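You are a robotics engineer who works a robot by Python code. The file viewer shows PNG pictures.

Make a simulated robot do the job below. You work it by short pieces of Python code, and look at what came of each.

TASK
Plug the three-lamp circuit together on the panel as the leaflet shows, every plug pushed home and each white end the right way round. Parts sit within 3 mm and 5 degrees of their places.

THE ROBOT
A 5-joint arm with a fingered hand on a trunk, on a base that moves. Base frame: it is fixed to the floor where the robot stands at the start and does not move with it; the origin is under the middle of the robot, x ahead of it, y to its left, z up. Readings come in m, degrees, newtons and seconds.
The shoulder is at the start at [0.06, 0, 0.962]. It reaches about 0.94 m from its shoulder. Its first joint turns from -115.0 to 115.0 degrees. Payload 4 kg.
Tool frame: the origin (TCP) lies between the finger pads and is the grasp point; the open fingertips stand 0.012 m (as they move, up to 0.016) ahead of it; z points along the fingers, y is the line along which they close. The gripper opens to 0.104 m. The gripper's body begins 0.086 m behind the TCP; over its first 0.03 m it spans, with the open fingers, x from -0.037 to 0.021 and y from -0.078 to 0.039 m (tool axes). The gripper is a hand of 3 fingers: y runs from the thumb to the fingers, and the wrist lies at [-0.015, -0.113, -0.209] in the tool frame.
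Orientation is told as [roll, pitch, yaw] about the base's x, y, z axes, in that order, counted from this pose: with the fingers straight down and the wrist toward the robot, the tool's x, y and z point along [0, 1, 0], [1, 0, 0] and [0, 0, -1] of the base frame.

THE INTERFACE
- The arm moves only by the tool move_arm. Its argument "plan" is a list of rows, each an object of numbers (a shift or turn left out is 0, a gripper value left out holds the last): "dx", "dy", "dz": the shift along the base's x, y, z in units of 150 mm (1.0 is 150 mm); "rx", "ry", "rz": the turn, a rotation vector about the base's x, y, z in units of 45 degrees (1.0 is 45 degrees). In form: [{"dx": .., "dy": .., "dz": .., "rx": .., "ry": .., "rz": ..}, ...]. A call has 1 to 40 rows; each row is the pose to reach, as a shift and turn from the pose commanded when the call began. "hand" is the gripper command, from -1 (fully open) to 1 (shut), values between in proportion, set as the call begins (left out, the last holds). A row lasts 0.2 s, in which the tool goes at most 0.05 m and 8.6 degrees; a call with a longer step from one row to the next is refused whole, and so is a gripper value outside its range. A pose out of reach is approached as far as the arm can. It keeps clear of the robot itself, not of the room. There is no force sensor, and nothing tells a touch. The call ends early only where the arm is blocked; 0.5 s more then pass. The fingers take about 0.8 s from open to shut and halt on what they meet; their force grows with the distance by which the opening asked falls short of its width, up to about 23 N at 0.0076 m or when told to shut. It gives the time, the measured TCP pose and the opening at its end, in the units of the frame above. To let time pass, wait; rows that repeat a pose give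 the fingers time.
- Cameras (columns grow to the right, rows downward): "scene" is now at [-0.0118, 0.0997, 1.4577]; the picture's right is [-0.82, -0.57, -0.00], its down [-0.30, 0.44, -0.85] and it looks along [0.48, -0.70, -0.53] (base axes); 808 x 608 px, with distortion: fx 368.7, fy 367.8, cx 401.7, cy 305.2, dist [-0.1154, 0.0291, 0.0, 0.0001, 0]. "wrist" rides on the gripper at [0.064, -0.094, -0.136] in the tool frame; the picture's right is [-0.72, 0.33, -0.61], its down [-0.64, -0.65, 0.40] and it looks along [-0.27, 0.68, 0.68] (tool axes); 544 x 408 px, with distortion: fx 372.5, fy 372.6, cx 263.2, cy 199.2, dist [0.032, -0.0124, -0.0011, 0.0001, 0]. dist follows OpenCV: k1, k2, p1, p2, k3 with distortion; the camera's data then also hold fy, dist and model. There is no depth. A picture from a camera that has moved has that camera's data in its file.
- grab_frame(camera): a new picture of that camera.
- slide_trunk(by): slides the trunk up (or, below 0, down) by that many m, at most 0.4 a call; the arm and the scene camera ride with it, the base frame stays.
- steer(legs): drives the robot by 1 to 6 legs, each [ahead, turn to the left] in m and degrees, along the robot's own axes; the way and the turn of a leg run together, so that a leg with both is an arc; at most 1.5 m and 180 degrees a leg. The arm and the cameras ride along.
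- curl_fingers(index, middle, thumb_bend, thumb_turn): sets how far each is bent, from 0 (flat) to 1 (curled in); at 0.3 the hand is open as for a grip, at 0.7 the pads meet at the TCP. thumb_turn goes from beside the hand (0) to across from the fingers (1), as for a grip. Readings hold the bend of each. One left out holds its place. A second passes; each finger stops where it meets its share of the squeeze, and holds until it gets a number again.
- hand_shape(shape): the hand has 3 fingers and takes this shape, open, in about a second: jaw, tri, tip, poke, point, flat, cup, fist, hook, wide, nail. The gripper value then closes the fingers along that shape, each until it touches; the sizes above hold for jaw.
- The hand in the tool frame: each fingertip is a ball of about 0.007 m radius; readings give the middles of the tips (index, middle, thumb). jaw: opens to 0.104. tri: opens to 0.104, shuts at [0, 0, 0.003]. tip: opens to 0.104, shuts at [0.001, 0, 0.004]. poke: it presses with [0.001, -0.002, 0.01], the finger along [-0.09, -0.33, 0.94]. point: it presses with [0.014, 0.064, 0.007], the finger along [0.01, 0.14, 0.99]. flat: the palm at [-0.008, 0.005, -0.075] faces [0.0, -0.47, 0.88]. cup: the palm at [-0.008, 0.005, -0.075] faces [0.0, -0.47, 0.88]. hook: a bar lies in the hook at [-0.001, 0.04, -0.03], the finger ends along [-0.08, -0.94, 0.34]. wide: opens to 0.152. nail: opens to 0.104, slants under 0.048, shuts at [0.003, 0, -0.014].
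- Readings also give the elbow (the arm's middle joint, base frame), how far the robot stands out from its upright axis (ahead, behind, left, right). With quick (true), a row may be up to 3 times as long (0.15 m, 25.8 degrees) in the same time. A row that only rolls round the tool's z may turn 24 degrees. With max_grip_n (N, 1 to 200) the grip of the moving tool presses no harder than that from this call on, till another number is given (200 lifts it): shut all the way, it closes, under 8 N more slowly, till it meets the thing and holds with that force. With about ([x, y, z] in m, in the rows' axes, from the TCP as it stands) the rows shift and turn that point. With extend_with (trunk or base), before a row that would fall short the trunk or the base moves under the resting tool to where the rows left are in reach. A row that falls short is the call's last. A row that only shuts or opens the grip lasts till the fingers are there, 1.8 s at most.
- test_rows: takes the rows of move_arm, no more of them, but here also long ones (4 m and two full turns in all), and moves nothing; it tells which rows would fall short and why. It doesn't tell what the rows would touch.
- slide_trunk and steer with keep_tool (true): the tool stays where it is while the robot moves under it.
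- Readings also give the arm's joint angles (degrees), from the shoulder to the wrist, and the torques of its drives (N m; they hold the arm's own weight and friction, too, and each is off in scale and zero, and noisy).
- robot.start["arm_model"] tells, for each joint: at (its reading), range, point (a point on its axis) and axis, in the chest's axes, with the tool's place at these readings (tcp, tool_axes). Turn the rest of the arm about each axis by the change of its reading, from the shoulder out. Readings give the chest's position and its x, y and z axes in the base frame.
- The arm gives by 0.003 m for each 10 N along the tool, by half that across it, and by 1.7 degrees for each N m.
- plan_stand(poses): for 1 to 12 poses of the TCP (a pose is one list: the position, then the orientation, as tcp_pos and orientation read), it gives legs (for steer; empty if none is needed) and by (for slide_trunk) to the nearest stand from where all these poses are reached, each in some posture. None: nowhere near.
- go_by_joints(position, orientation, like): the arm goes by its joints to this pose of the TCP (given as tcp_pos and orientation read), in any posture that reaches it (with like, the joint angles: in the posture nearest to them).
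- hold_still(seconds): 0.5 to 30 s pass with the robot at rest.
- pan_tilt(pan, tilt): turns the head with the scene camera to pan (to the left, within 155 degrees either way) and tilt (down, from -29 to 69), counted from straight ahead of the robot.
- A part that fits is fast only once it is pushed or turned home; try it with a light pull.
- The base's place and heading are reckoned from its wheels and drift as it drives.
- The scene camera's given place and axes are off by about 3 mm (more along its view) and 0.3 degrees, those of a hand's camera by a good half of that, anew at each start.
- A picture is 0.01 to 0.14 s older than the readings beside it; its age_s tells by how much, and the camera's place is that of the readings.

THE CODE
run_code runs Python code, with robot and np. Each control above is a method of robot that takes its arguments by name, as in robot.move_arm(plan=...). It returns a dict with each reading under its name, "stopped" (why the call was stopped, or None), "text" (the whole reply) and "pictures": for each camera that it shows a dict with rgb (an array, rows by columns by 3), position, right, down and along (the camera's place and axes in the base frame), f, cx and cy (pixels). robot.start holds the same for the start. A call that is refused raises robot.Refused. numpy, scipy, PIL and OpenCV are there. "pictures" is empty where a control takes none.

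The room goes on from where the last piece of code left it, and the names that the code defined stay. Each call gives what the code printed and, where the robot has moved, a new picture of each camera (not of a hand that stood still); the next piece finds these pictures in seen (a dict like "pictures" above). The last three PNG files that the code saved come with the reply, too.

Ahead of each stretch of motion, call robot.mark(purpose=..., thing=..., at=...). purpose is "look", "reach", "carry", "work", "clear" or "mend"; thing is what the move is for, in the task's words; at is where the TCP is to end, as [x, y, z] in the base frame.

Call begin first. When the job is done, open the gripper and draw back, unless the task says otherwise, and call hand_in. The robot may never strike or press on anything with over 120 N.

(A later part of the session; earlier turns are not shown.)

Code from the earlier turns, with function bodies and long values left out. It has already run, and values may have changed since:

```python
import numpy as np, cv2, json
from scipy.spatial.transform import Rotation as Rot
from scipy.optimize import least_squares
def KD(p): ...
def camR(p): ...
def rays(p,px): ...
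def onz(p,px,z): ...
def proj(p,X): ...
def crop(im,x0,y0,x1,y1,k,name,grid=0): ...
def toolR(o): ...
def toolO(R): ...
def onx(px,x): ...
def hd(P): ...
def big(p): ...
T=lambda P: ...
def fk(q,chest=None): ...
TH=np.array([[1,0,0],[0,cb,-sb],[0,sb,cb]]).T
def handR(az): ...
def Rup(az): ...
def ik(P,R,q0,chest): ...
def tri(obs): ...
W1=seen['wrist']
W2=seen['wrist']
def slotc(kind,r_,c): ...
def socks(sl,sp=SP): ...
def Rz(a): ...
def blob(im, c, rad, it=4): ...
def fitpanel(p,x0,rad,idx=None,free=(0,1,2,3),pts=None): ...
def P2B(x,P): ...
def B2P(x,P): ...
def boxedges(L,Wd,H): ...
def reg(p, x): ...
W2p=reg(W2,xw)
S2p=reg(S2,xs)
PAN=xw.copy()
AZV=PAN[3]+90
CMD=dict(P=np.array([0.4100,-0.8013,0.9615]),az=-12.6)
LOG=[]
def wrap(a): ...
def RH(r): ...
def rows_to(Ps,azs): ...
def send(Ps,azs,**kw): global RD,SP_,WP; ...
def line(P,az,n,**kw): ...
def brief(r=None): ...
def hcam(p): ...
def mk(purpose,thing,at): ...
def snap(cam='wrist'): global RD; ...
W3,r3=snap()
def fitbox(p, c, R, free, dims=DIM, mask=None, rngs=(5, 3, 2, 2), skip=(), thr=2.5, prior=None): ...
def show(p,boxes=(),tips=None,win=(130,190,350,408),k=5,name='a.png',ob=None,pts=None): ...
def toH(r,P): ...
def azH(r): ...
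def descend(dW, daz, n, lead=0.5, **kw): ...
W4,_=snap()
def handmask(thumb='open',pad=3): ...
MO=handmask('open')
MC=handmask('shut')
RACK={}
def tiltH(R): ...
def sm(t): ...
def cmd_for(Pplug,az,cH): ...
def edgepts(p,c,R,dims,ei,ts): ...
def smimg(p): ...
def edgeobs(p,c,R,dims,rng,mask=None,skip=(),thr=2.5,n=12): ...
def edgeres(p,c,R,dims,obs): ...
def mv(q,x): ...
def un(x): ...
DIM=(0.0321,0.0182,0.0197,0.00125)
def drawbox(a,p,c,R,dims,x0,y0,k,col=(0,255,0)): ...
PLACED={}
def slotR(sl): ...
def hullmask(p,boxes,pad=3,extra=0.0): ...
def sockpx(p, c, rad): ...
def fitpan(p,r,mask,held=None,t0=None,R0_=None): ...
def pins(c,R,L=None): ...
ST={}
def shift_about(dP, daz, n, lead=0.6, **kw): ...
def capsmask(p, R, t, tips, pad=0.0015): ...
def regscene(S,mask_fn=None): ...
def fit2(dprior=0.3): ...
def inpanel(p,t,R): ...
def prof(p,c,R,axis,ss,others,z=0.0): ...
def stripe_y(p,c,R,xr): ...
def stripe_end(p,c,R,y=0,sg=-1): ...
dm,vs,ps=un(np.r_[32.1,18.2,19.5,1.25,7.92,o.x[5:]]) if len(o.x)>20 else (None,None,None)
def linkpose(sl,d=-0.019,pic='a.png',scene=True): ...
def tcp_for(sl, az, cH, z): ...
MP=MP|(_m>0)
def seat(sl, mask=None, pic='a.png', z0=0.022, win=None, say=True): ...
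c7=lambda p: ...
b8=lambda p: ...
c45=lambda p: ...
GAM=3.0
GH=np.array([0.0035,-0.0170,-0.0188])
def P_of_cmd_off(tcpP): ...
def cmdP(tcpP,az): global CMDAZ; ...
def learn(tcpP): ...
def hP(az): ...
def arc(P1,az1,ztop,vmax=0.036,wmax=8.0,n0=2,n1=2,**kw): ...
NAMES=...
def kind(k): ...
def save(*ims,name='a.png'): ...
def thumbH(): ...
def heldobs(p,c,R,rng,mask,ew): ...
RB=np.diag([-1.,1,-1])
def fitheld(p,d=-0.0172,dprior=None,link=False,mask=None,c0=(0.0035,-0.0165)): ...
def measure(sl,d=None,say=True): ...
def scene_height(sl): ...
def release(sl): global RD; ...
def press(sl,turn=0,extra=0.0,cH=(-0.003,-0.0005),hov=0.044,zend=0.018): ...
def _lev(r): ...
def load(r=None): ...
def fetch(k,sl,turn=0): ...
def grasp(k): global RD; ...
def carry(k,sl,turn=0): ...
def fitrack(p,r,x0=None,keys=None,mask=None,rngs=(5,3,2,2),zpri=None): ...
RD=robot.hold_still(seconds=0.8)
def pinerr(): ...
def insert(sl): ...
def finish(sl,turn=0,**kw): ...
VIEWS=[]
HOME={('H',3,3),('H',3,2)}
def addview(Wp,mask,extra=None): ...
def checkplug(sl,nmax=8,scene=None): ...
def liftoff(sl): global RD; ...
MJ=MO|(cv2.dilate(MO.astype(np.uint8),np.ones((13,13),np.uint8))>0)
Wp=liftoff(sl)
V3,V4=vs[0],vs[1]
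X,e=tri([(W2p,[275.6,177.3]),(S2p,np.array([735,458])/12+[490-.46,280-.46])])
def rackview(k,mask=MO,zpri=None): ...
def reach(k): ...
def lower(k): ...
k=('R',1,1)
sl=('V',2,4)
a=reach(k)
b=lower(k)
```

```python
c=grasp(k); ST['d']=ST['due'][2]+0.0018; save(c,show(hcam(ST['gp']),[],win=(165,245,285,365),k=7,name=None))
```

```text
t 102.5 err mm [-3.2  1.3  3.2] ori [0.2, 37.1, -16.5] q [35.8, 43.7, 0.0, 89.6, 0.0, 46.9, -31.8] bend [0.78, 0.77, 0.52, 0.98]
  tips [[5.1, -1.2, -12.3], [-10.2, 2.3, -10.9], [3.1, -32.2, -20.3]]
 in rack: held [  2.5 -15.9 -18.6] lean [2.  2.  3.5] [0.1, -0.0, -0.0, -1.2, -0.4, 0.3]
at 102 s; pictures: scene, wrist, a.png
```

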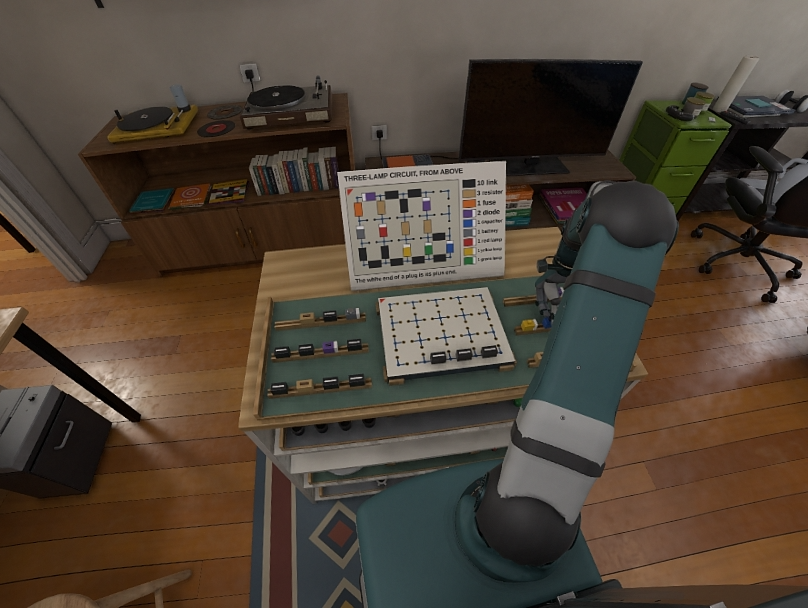

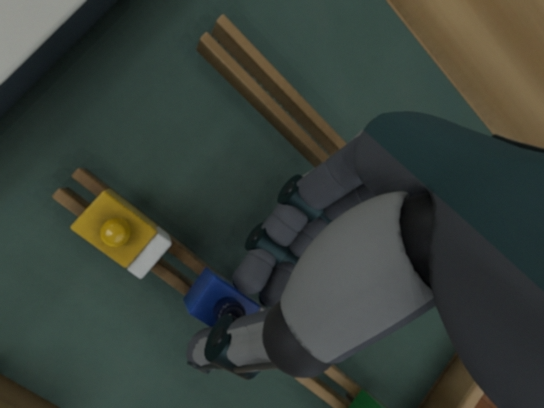

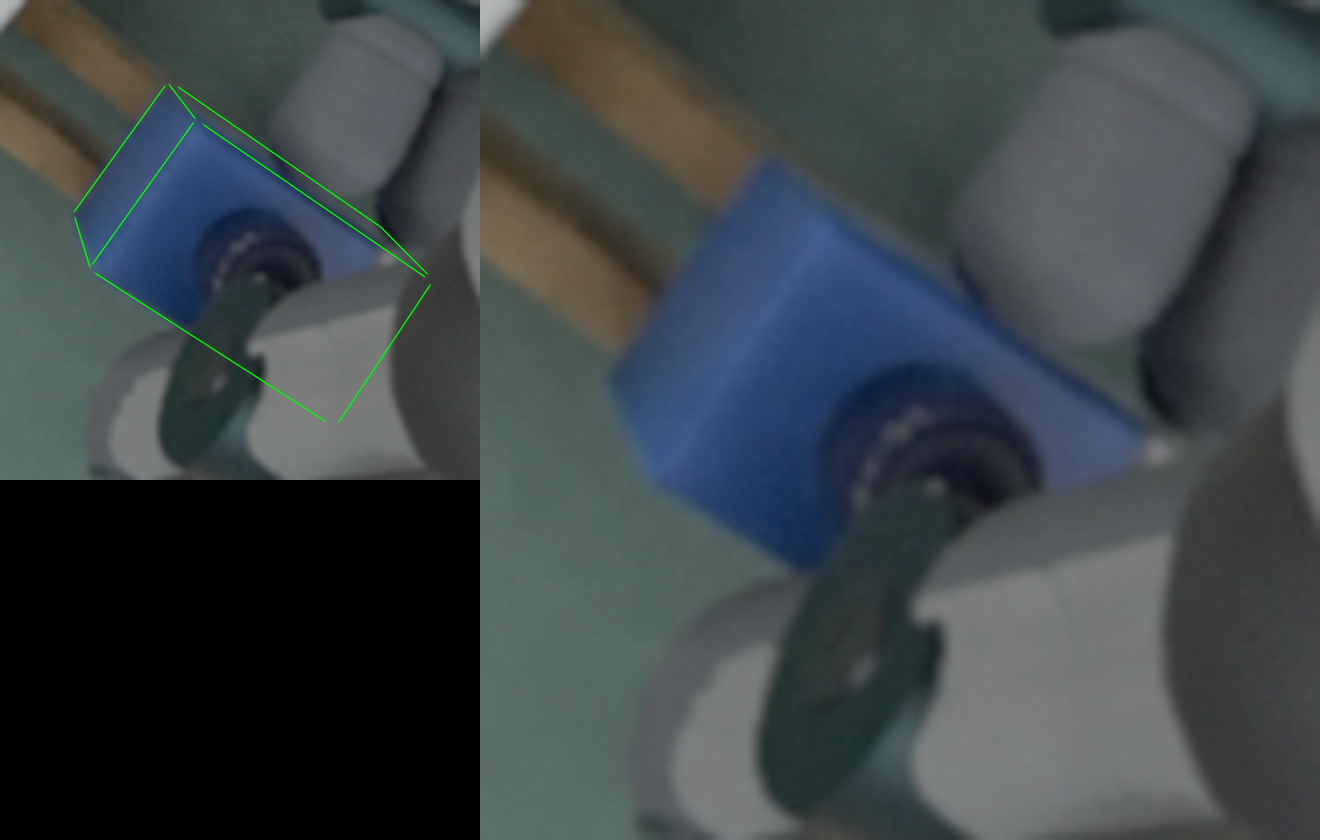

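```python
_fitheld=fitheld
def fitheld(p,d=-0.0172,link=False,mask=None,**kw):
    c,R,i=_fitheld(p,d,link=link,mask=mask,**kw)
    if not link:   # the rounded top edge reads about 1.2 degrees too far out (seen on plugs that stand in the rack)
        b=c+R@[0,0,-DIM[2]]; R=R@Rot.from_euler('y',1.2,degrees=True).as_matrix(); c=b-R@[0,0,-DIM[2]]
    return c,R,i
print(tiltH(fitheld(ST['gp'],-0.0186)[1]))
def carry(k,sl,turn=0):
    az=AZV+turn-3.9; cH=np.array([ST['hb'][0][0]+0.0005,-0.0178,ST['d']])
    g=slotc(*sl)+[0,0,DIM[2]+0.010+0.0055]-hP(az)@cH
    mk('carry',NAMES[kind(k)]+' to its place on the panel',P2B(PAN,g-[0,0,0.009]))
    arc(cmdP(g,az),az,cmdP(np.r_[g[:2],0.054],az)[2]); brief()
    del RACK[k]; ST['kind']=kind(k)
def keepview():
    Wp=inpanel(ST['p'],ST['t'],ST['R']); addview(Wp,MC,hullmask(Wp,[(ST['cP'],ST['RP'])],extra=.01)); return Wp
carry(k,sl,90); d=measure(sl); learn(ST['tcpP']); keepview()
S,_=snap('scene'); q=proj(S2p,ST['cP'])[0].astype(int); tips=np.array(RD['fingertips'])@TH
Sp,n=regscene(S,lambda p:capsmask(p,ST['R'],ST['t'],tips,.004)|hullmask(p,[(ST['cP'],ST['RP'])]))
save(d,show(Sp,[(ST['cP'],ST['RP'])],win=(q[0]-50,q[1]-25,q[0]+22,q[1]+30),k=10,name=None))
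```

```text
[2.1 0.8 3.5]
t 106.5 err mm [-1.9  2.   0.5] ori [0.3, 37.0, 69.2] q [14.4, 23.2, 0.0, 121.4, 0.0, 35.6, -96.1] bend [0.78, 0.77, 0.54, 0.98]
  tips [[5.1, -1.2, -12.3], [-9.8, 0.5, -11.0], [4.0, -31.8, -17.6]]
 held [  2.7 -15.2 -16.8] lean [6.8 1.5 4.9] [0.1, -0.0, 0.4, -0.2, 2.0, 0.1] | panel 14 0.08
 top [-1.   0.8 33.5] pins [2.6 1.2 4. ] yaw 0.8 tcpP [ 98.  -52.5  16.7] tq [  0.06 -12.87  -4.81   0.44]
at 107 s; pictures: scene, wrist, a.png
```

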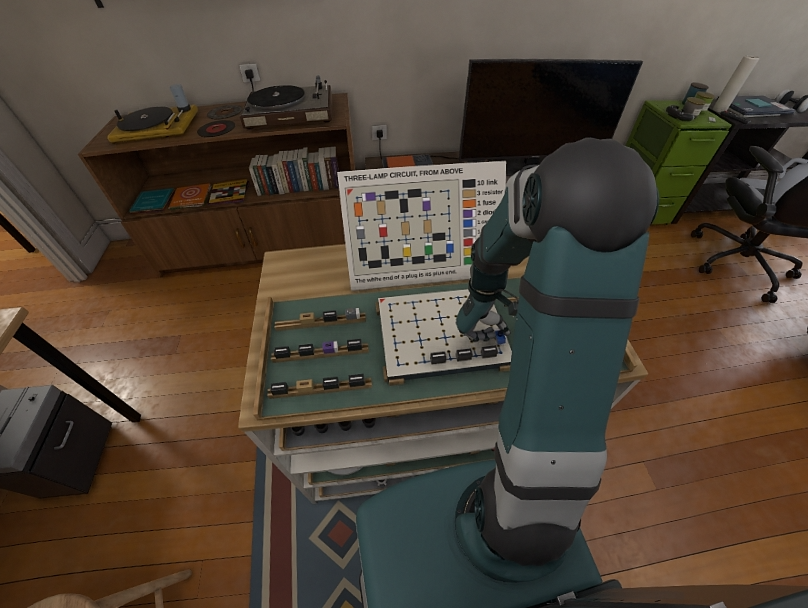

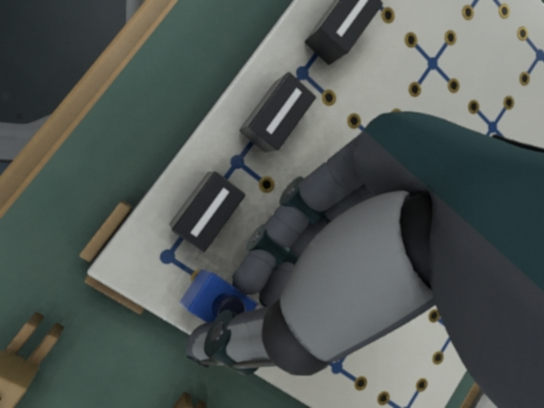

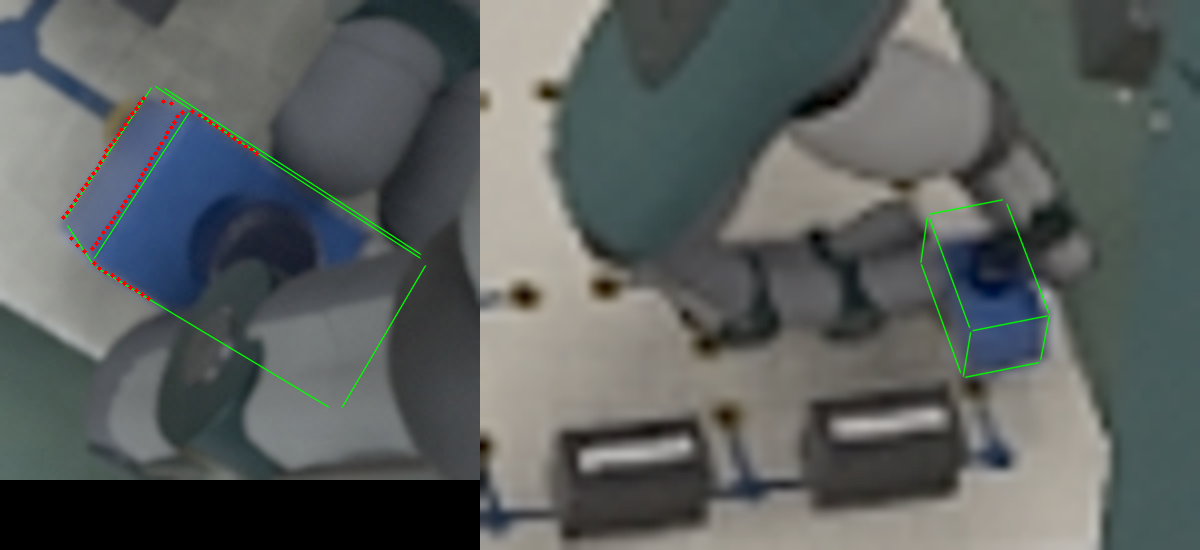

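```python
EW={0:1.0,5:1.0,6:3.0,2:0.3,7:0.6,4:0.25}
d=measure(sl)
save(show(hcam(ST['p']),[],win=(170,255,250,335),k=10,name=None),show(hcam(ST['p']),[ST['hb'][:2]],win=(170,255,250,335),k=10,name=None,ob=ST['hb'][2]['ob']))
for s_ in PLACED: print(s_,checkplug(s_))
```

```text
held [  2.7 -15.2 -16.8] lean [8.7 1.5 4.5] [0.0, 0.0, -0.1, -1.2, 0.2] | panel 14 0.08
 top [-1.   0.8 33.5] pins [3.5 1.2 4.2] yaw 0.3 tcpP [ 98.  -52.5  16.7] tq [  0.06 -12.87  -4.81   0.44]
('H', 3, 3) {'gap': np.float64(0.1), 'sd': np.float64(0.23), 'xy': [-0.2, -0.0], 'turn': [0.3, 0.2, -0.1], 'views': 3}
('H', 3, 2) {'gap': np.float64(-0.0), 'sd': np.float64(0.85), 'xy': [0.4, -0.1], 'turn': [0.5, 0.4, 0.0], 'views': 1}
('H', 3, 1) {'gap': np.float64(0.1), 'sd': np.float64(0.29), 'xy': [0.1, -0.4], 'turn': [0.8, -1.4, -0.4], 'views': 2}
at 107 s; pictures: a.png
```

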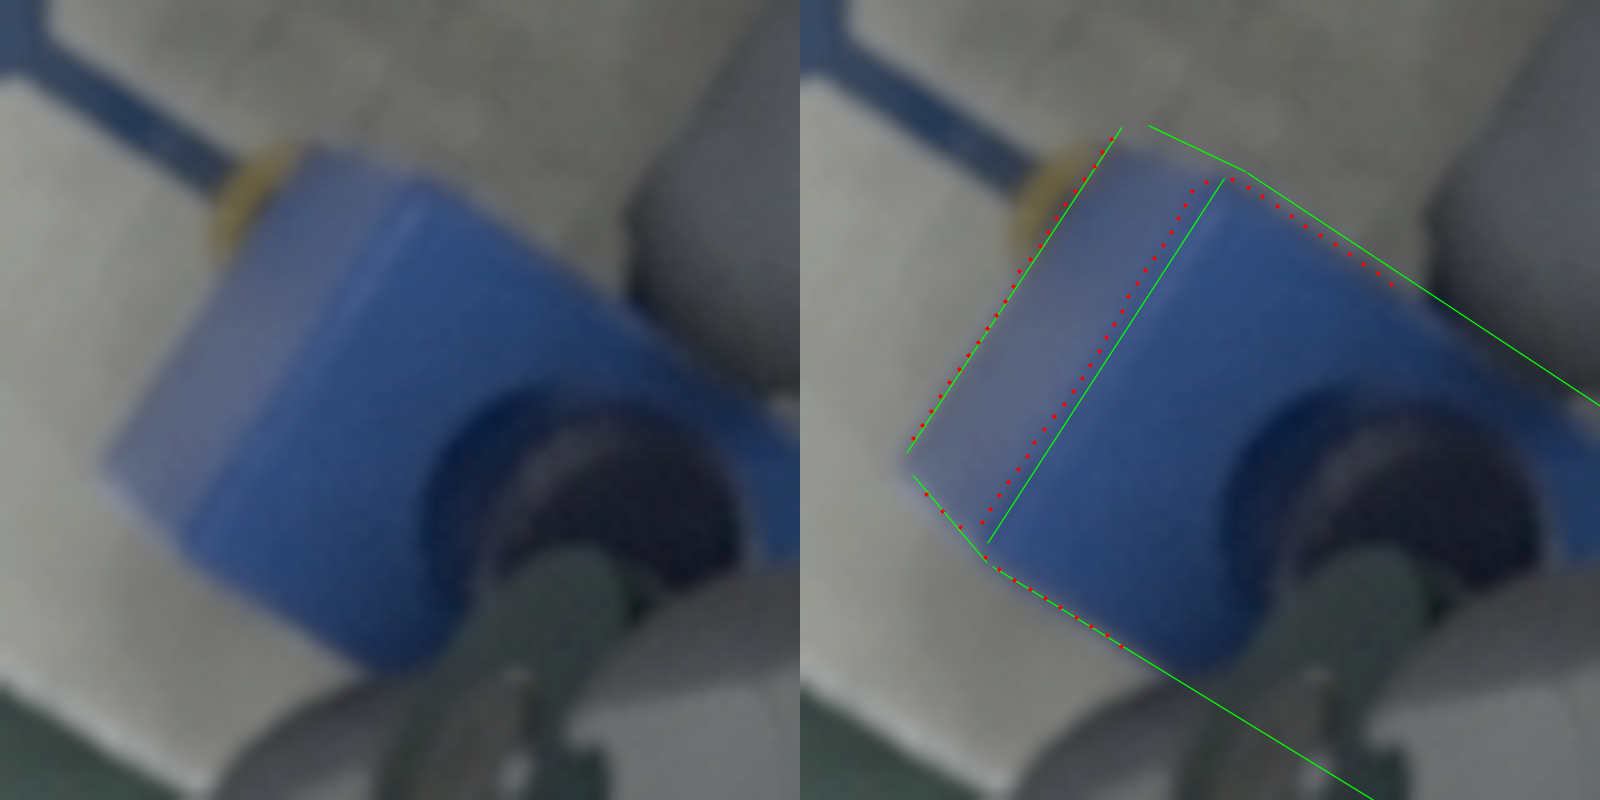

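```python
a=insert(sl); brief(); save(a,show(hcam(ST['p']),[],win=(170,255,250,335),k=6,name=None))
```

```text
held [  2.3 -15.7 -16.8] lean [16.6  4.7  4.8] [0.0, -0.0, 0.2, 0.2, 0.2, 0.3] | panel 14 0.07
 top [-3.8 -0.8 33. ] pins [4.8 0.9 4.7] yaw 0.7 tcpP [ 94.7 -54.4  16.2] tq [  0.48 -12.2   -5.08   0.37]
 held [  5.9 -14.1 -18.3] lean [8.8 0.3 7.2] [-0.3, 0.0, -0.2, 0.7, -0.3, 0.4] | panel 8 0.07
 top [-7.7 -3.4 27. ] pins [-3.1 -3.6 -2.4] yaw 2.3 tcpP [ 92.7 -53.3   8.6] tq [  1.53 -11.4   -3.55  -0.04]
 load [1. 1.]
t 108.7 err mm [-1.8  2.8  3.4] ori [-0.1, 37.0, 68.1] q [13.8, 24.1, 0.0, 121.9, 0.0, 33.9, -94.6] bend [0.79, 0.77, 0.54, 0.98]
  tips [[4.7, -1.1, -14.8], [-9.8, 0.5, -11.0], [4.8, -31.0, -17.1]]
at 109 s; pictures: scene, wrist, a.png
```

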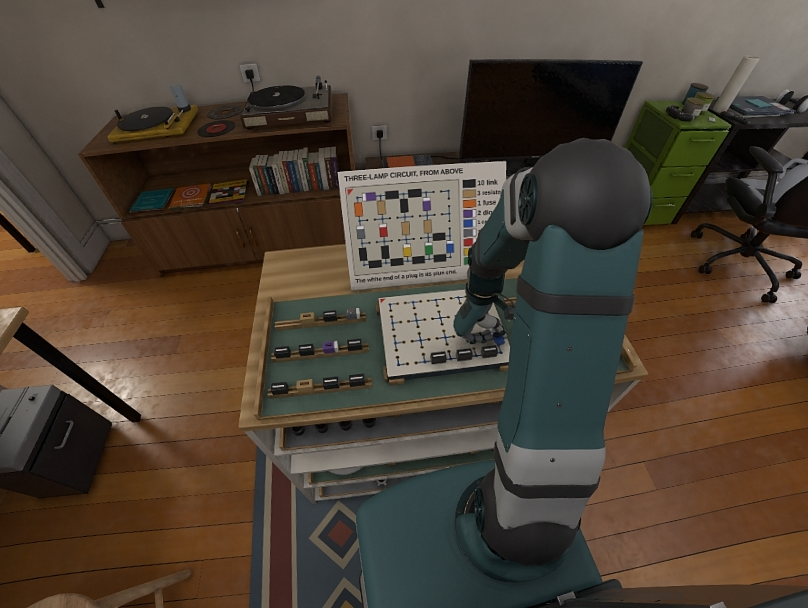

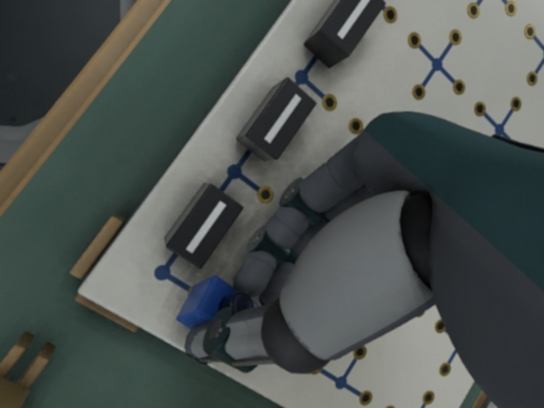

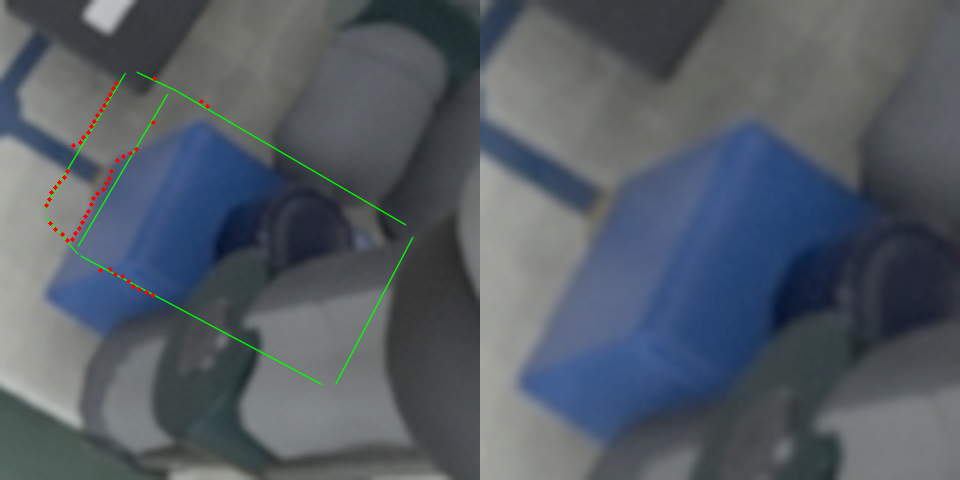

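```python
p,_=snap(); S,_=snap('scene'); Hc=hcam(p)
t,R,i=fitpan(p,RD,MC,(np.array([0.002,-0.02,-0.016]),RB)); print(i['n'],i['rms'],i['x']); Wp=inpanel(p,t,R); tips=np.array(RD['fingertips'])@TH
Sp,n=regscene(S,lambda q:capsmask(q,R,t,tips,.012))
cor=np.array([[-.0156,.0086,-.0004],[-.0156,-.0086,-.0004],[-.0156,-.0086,-.0193],[-.0156,.0086,-.0193]]); U=np.array([[215,275.3],[196.7,310.8],[176.7,319.2],[194.2,285.8]])-.42
for d in (-0.012,-0.015,-0.018):
    pose=lambda x:(np.array([x[0]*1e-3,x[1]*1e-3,d]),RB@Rz(x[4])@Rot.from_euler('xy',[-x[2],-x[3]],degrees=True).as_matrix())
    o=least_squares(lambda x:(proj(Hc,cor@pose(x)[1].T+pose(x)[0])-U).ravel(),[2,-15,25,0,5]); c,Rr=pose(o.x)
    print(d,o.x.round(1),o.fun.round(1),'pins',((pins(R.T@(c-t),R.T@Rr)-slotc(*sl))*1000).round(1).tolist())
    if d==-0.015: c15,R15=R.T@(c-t),R.T@Rr
print('tips in panel',(((tips-t)@R-slotc(*sl))*1000).round(1).tolist())
q=proj(Sp,c15)[0].astype(int); win=(q[0]-24,q[1]-22,q[0]+20,q[1]+26)
save(show(Sp,[],win=win,k=14,name=None),show(Sp,[(c15,R15)],win=win,k=14,name=None,pts=np.r_[pins(c15,R15),socks(sl)]),show(Wp,[(c15,R15)],win=(165,255,275,365),k=6,name=None))
```

```text
8 0.06 [-0.3487  3.1825  0.733   0.0227  0.0625 -0.0239]
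-0.012 [ -1.  -15.6  35.4  -0.3   2. ] [-0.5  0.4  0.3 -0.1  0.  -0.3  0.1  0.1] pins [[11.1, -7.1, -3.5], [12.1, 11.9, -3.6]]
-0.015 [ -0.1 -15.1  35.3   0.1   2. ] [-0.2 -0.1  0.2  0.  -0.2  0.   0.3 -0. ] pins [[10.5, -7.8, -0.6], [11.4, 11.2, -0.5]]
-0.018 [  0.9 -14.6  35.2   0.5   2.1] [ 0.1 -0.5 -0.   0.2 -0.5  0.5  0.4 -0.2] pins [[9.8, -8.5, 2.3], [10.8, 10.4, 2.5]]
tips in panel [[-20.5, -1.1, 23.4], [-21.0, 13.5, 19.6], [9.1, -3.7, 25.7]]
at 109 s; pictures: a.png
```

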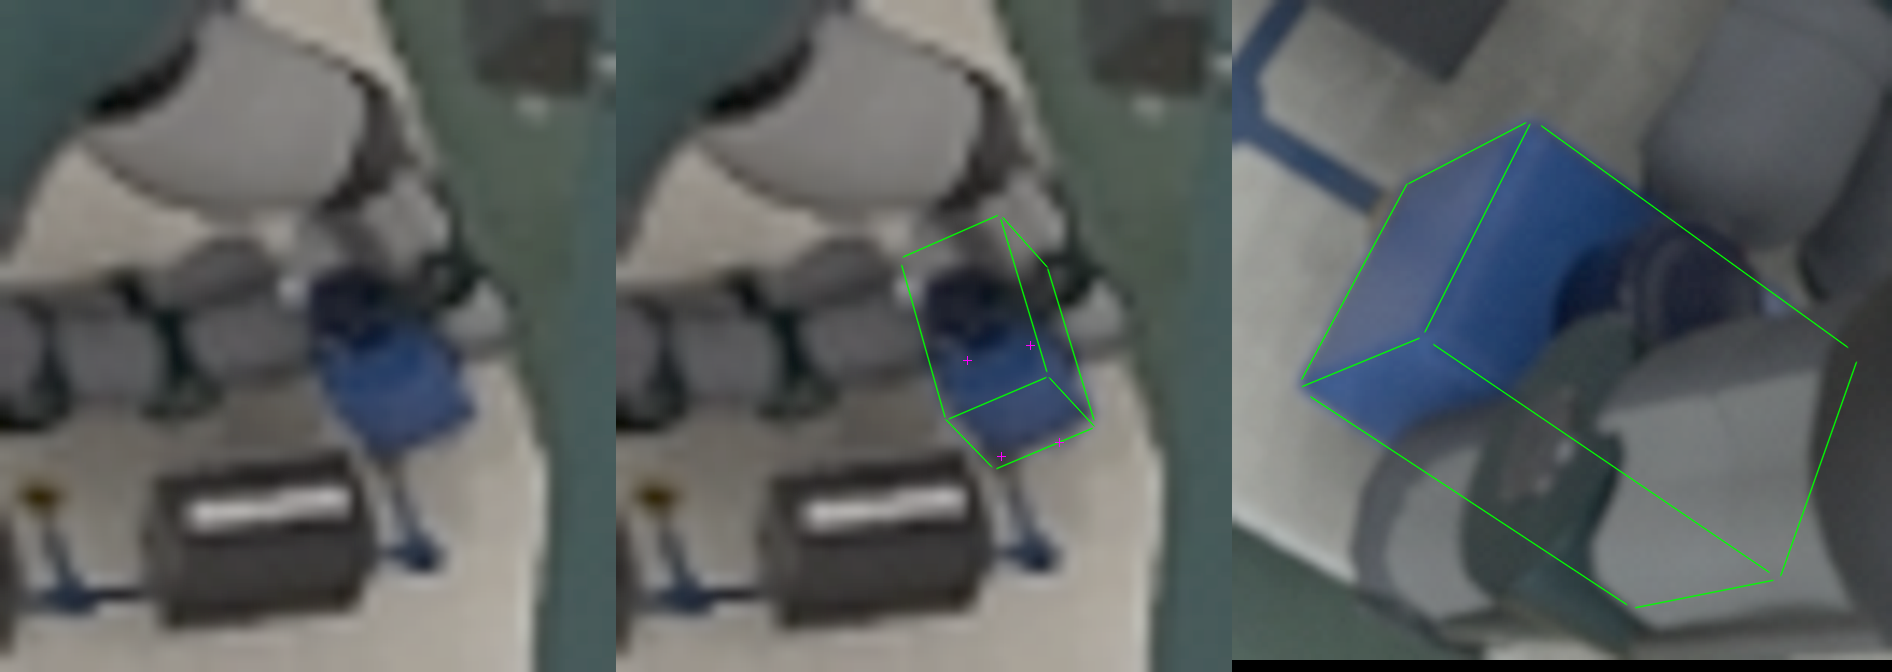

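```python
mk('mend','capacitor that rolled in the pinch',P2B(PAN,R.T@(-t)+[-0.011,-0.0014,0]))
def fitlean(p,x0,zpin=None,d=None,ew=None):
    # a plug that leans much: its height follows from the pin tips (a ball of 2 mm) standing at zpin
    t,R,i=fitpan(p,RD,MC,(np.array([0.002,-0.02,-0.016]),RB)); Hc=hcam(p); best=None
    def pose(x):
        Rr=RB@Rz(x[4])@Rot.from_euler('xy',[-x[2],-x[3]],degrees=True).as_matrix(); c=np.array([x[0]*1e-3,x[1]*1e-3,0.0])
        if d is not None: c[2]=d
        else: c[2]=(R.T@(c+Rr@[0,0,-0.0277]-t))[2]-0.002-zpin
        return c,Rr
    for dt in (0,-6,6,-12):
      for dh in (0,-1.5,1.5):
        x=np.array(x0,float)+[0,dh,dt,0,0]
        for rng in (4,2.5,2):
            e_={0:.3,1:1,5:1,6:.6,2:.6,7:1,4:.3} if x[2]>17 else EW
            ob=heldobs(Hc,*pose(x),rng,MC,e_)
            x=least_squares(lambda x:np.r_[edgeres(Hc,*pose(x),DIM,ob),x[3]*.2],x,loss='soft_l1',f_scale=.4).x
        e=edgeres(Hc,*pose(x),DIM,ob); sc=sum(min(o[4],20)*np.exp(-(v/o[5]/.8)**2) for o,v in zip(ob,e))
        if best is None or sc>best[0]: best=(sc,x,ob)
    sc,x,ob=best; c,Rr=pose(x); cP,RP=R.T@(c-t),R.T@Rr; pn=pins(cP,RP,0.008)-socks(sl)
    ST.update(p=p,t=t,R=R,cP=cP,RP=RP,hb=(c,Rr,{}),tcpP=R.T@(-t),x=x,pn=pn)
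    print('pose',x.round(1),'d',round(c[2]*1000,1),'pin balls',(pn*1000).round(1).tolist(),'top',((cP-slotc(*sl))*1000).round(1),'tcpP',(ST['tcpP']*1000).round(1),'load',load().round(0),i['n'])
    return np.hstack([show(Hc,[],win=(160,255,270,365),k=6,name=None),show(Hc,[(c,Rr)],win=(160,255,270,365),k=6,name=None,ob=ob)])
im=fitlean(p,[0,-15,35,0,2],zpin=0.0); save(im)
```

```text
pose [  0.6 -14.9  35.1   1.3   2.1] d -16.0 pin balls [[9.0, 1.6, 1.8], [10.0, 1.5, 2.2]] top [-6.4  1.8 24.6] tcpP [ 92.7 -53.3   8.6] load [1. 1.] 8
at 109 s; pictures: a.png
```

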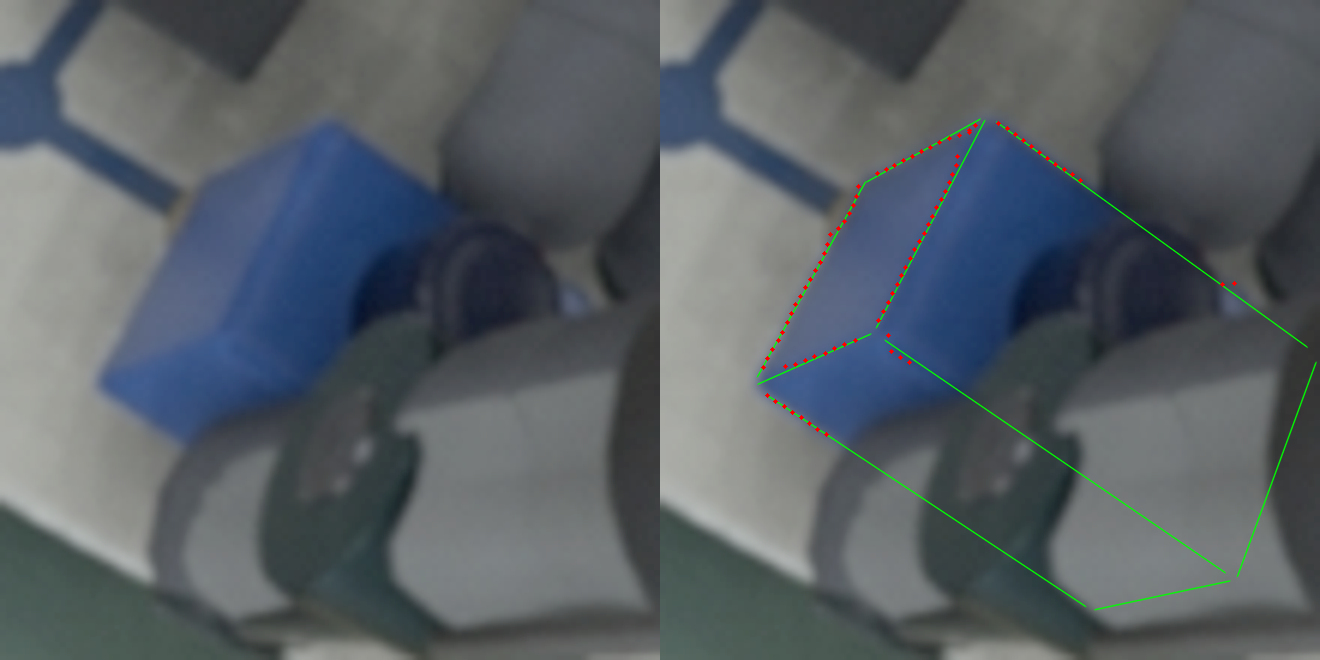

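```python
def path(offs,dazs,pivotH,**kw):
    # offsets in the panel's axes (mm), turns about a point of the hand
    v=handR(CMD['az'])@np.array(pivotH); M=Rz(PAN[3])
    return send([CMD['P']+v-Rz(a)@v+M@np.array(o)*1e-3 for o,a in zip(offs,dazs)],[CMD['az']+a for a in dazs],**kw)
pv=pins(*ST['hb'][:2],0.008).mean(0)
path([(0,0,4.5),(-4,-.6,5.5),(-10.6,-1.5,5),(-10.6,-1.5,1.5),(-10.3,-1.5,-1.3)],[0,1.4,2.9,2.9,2.9],pv); brief()
p,_=snap(); im=fitlean(p,ST['x'],d=-0.016); save(im)
```

```text
t 110.1 err mm [-2.8  2.   3.9] ori [-0.1, 37.1, 70.7] q [12.3, 23.4, 0.0, 123.2, 0.0, 33.3, -95.7] bend [0.78, 0.77, 0.55, 0.98]
  tips [[4.4, -1.8, -14.5], [-9.8, 0.5, -11.0], [4.2, -30.8, -16.7]]
pose [  0.7 -14.8  38.3   1.3   2.5] d -16.0 pin balls [[0.0, -0.4, 2.3], [-0.0, -0.4, 2.7]] top [-17.2  -0.9  24.2] tcpP [ 82.1 -56.6   8.2] load [ 2. -0.] 9
at 110 s; pictures: scene, wrist, a.png
```

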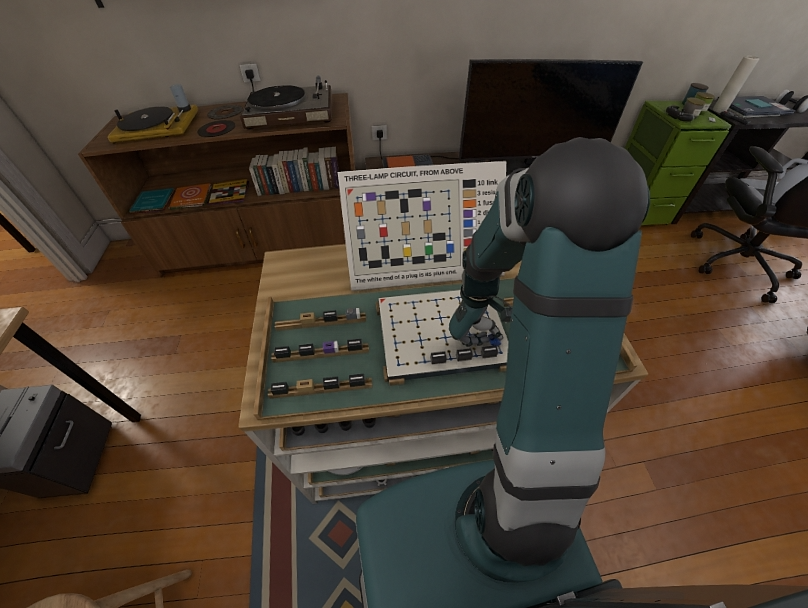

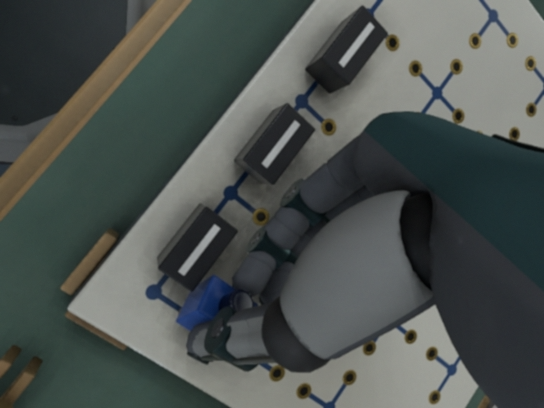

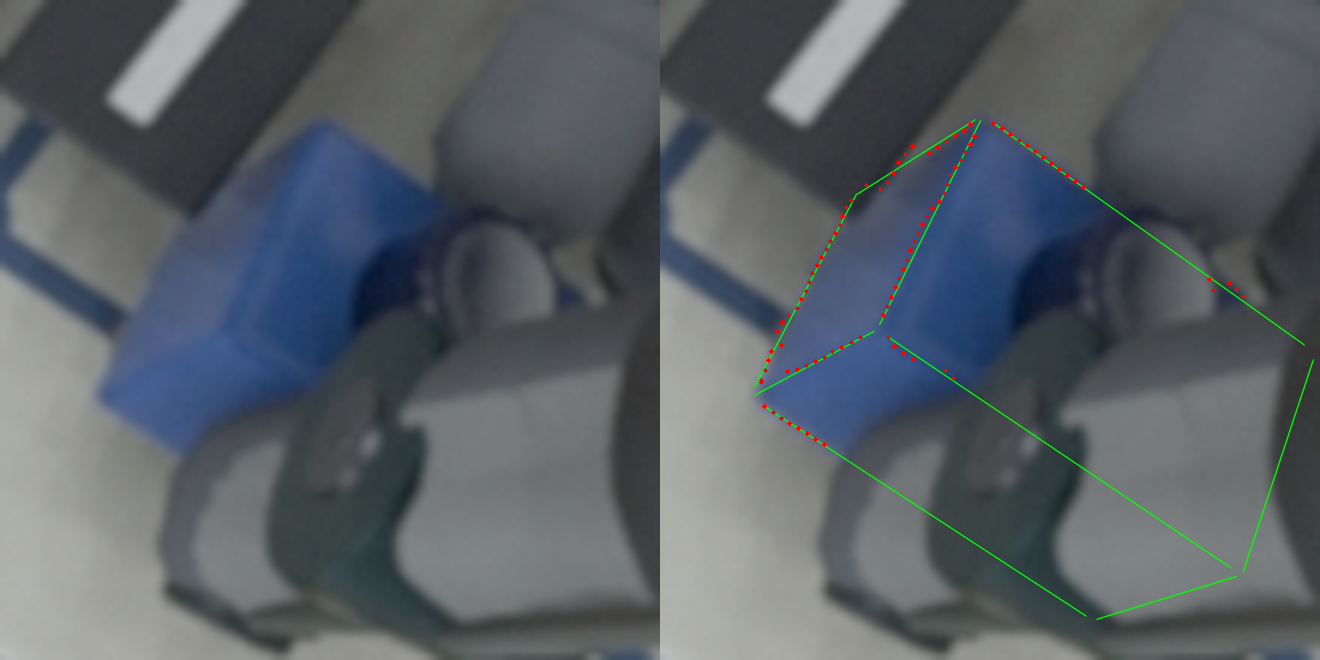

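```python
path([(0.3,0.4,-1.5),(0.8,0.4,-3),(3.5,0.4,-3),(6.5,0.4,-2.6)],[0]*4,pv); brief()
p,_=snap(); im=fitlean(p,ST['x']-[0,0,4,0,0],zpin=-0.001); save(im)
```

```text
t 111.2 err mm [-2.9  2.   3.2] ori [-0.1, 37.1, 70.7] q [13.2, 24.0, 0.0, 123.0, 0.0, 32.9, -96.5] bend [0.78, 0.77, 0.55, 0.97]
  tips [[4.4, -1.8, -14.5], [-9.8, 0.5, -11.0], [4.2, -30.9, -17.3]]
pose [  0.6 -13.3  24.7   2.7   0.6] d -21.4 pin balls [[-0.9, 0.5, 0.5], [-0.3, 0.5, 1.5]] top [-12.3  -0.3  26.1] tcpP [ 88.5 -56.1   4.7] load [1. 3.] 8
at 111 s; pictures: scene, wrist, a.png
```

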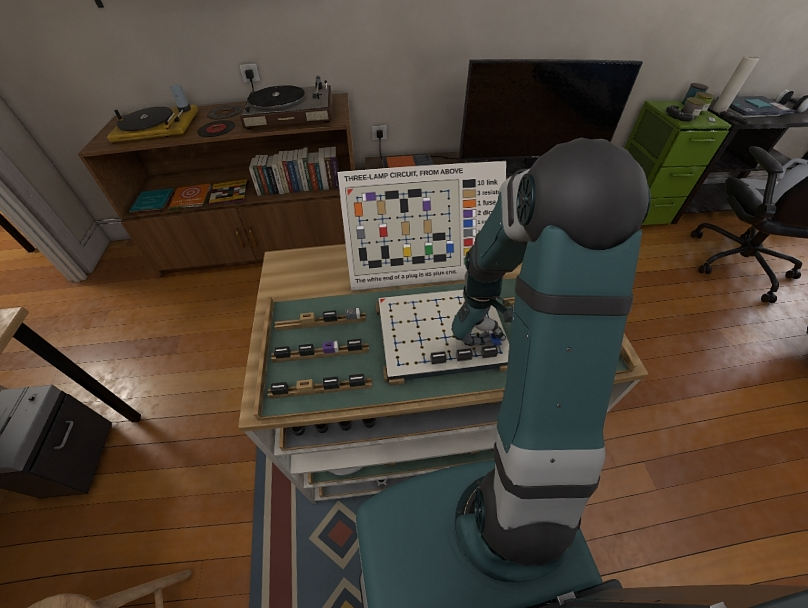

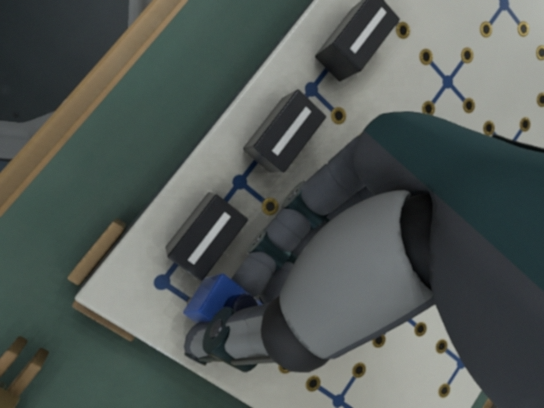

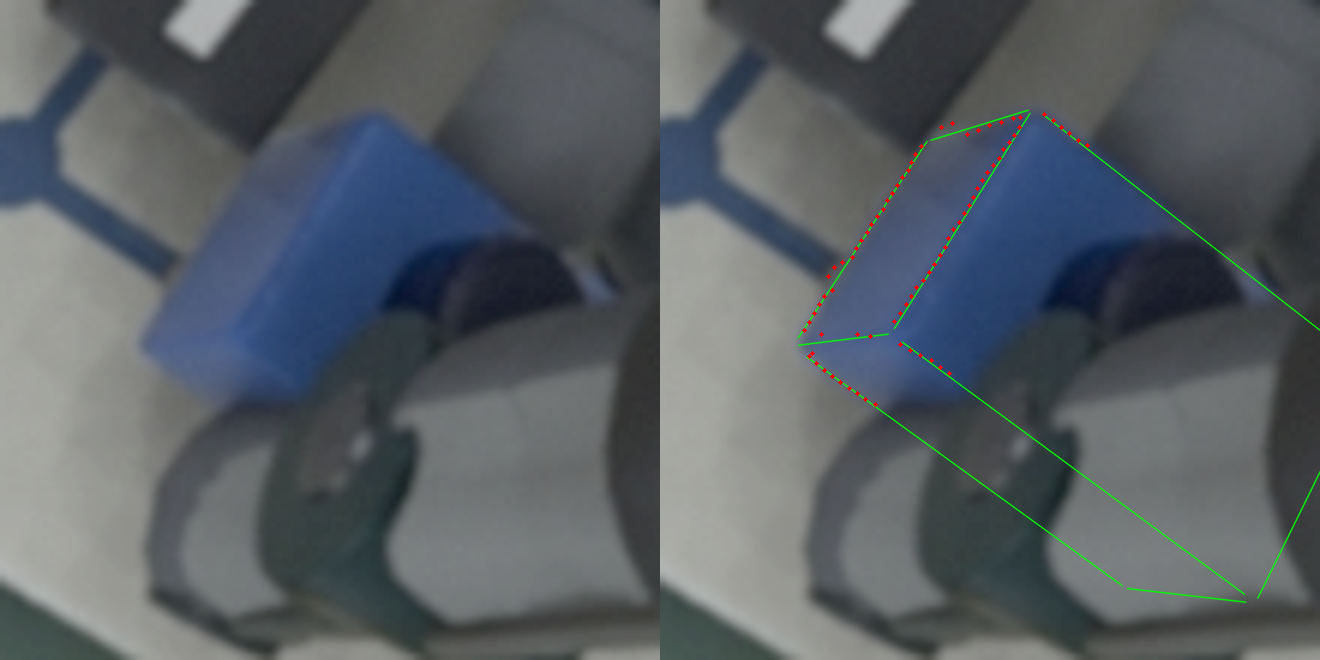

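```python
path([(2.5,0,1.0),(6,0,2.2),(9.5,0,3.0),(12.5,0,3.2)],[-.5,-1.2,-1.8,-2],pv); brief()
p,_=snap(); im=fitlean(p,[1,-16,5,0,3],zpin=-0.0025); save(im)
```

```text
t 112.3 err mm [-3.1  1.4  1.4] ori [-0.1, 37.0, 69.1] q [15.2, 24.2, 0.0, 122.2, 0.0, 33.6, -96.9] bend [0.78, 0.76, 0.55, 0.98]
  tips [[4.9, -1.9, -12.4], [-9.7, 1.2, -9.6], [3.3, -31.3, -18.7]]
pose [ -0.3 -16.6  10.3  -3.1  -1.3] d -20.1 pin balls [[9.3, -1.5, 0.0], [11.1, -1.6, -1.0]] top [ 5.4  0.4 26.7] tcpP [102.8 -55.7   6.6] load [ 1. -4.] 7
at 112 s; pictures: scene, wrist, a.png
```

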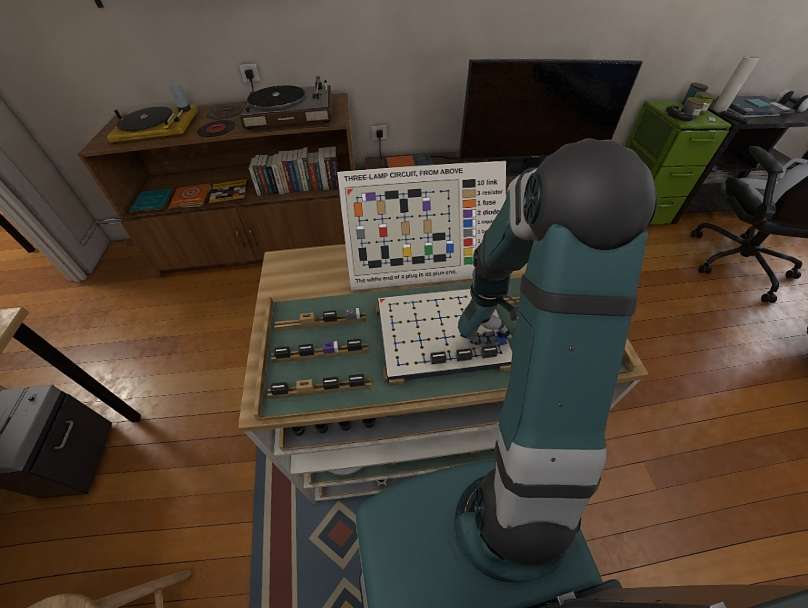

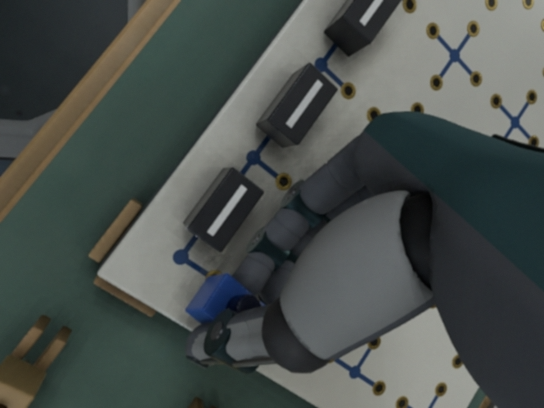

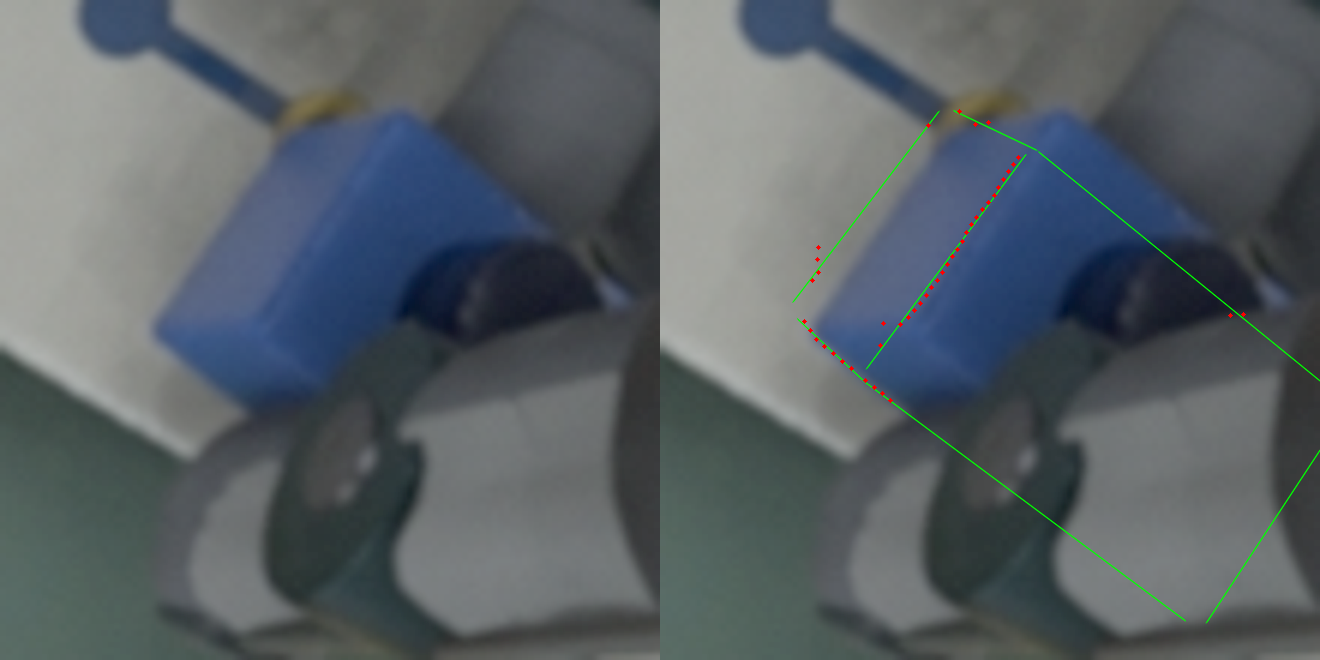

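```python
for dd in (-0.019,-0.0215,-0.024): im=fitlean(p,[0,-13,24,2,0],d=dd)
im=fitlean(p,[0,-13,24,2,0],d=-0.0215)
S,_=snap('scene'); tips=np.array(RD['fingertips'])@TH
Sp,n=regscene(S,lambda q:capsmask(q,ST['R'],ST['t'],tips,.012)); q=proj(Sp,ST['cP'])[0].astype(int); win=(q[0]-22,q[1]-18,q[0]+18,q[1]+26)
save(im,name='b.png'); save(show(Sp,[],win=win,k=16,name=None),show(Sp,[(ST['cP'],ST['RP'])],win=win,k=16,name=None))
```

```text
pose [ -0.9 -12.9  25.3   2.1  -1.6] d -19.0 pin balls [[12.7, 1.1, 0.2], [14.6, 1.0, 0.9]] top [ 1.8  1.3 25.6] tcpP [102.8 -55.7   6.6] load [ 1. -4.] 7
pose [ -0.2 -12.7  24.5   2.4  -1.6] d -21.5 pin balls [[12.0, 0.5, 2.5], [13.9, 0.4, 3.3]] top [ 1.4  0.5 28.1] tcpP [102.8 -55.7   6.6] load [ 1. -4.] 7
pose [  0.6 -12.7  22.7   2.8  -1.7] d -24.0 pin balls [[11.2, -0.0, 4.6], [13.1, -0.1, 5.5]] top [ 1.4 -0.2 30.6] tcpP [102.8 -55.7   6.6] load [ 1. -4.] 7
pose [ -0.2 -12.7  24.5   2.4  -1.6] d -21.5 pin balls [[12.0, 0.5, 2.5], [13.9, 0.4, 3.3]] top [ 1.4  0.5 28.1] tcpP [102.8 -55.7   6.6] load [ 1. -4.] 7
at 112 s; pictures: b.png, a.png
```

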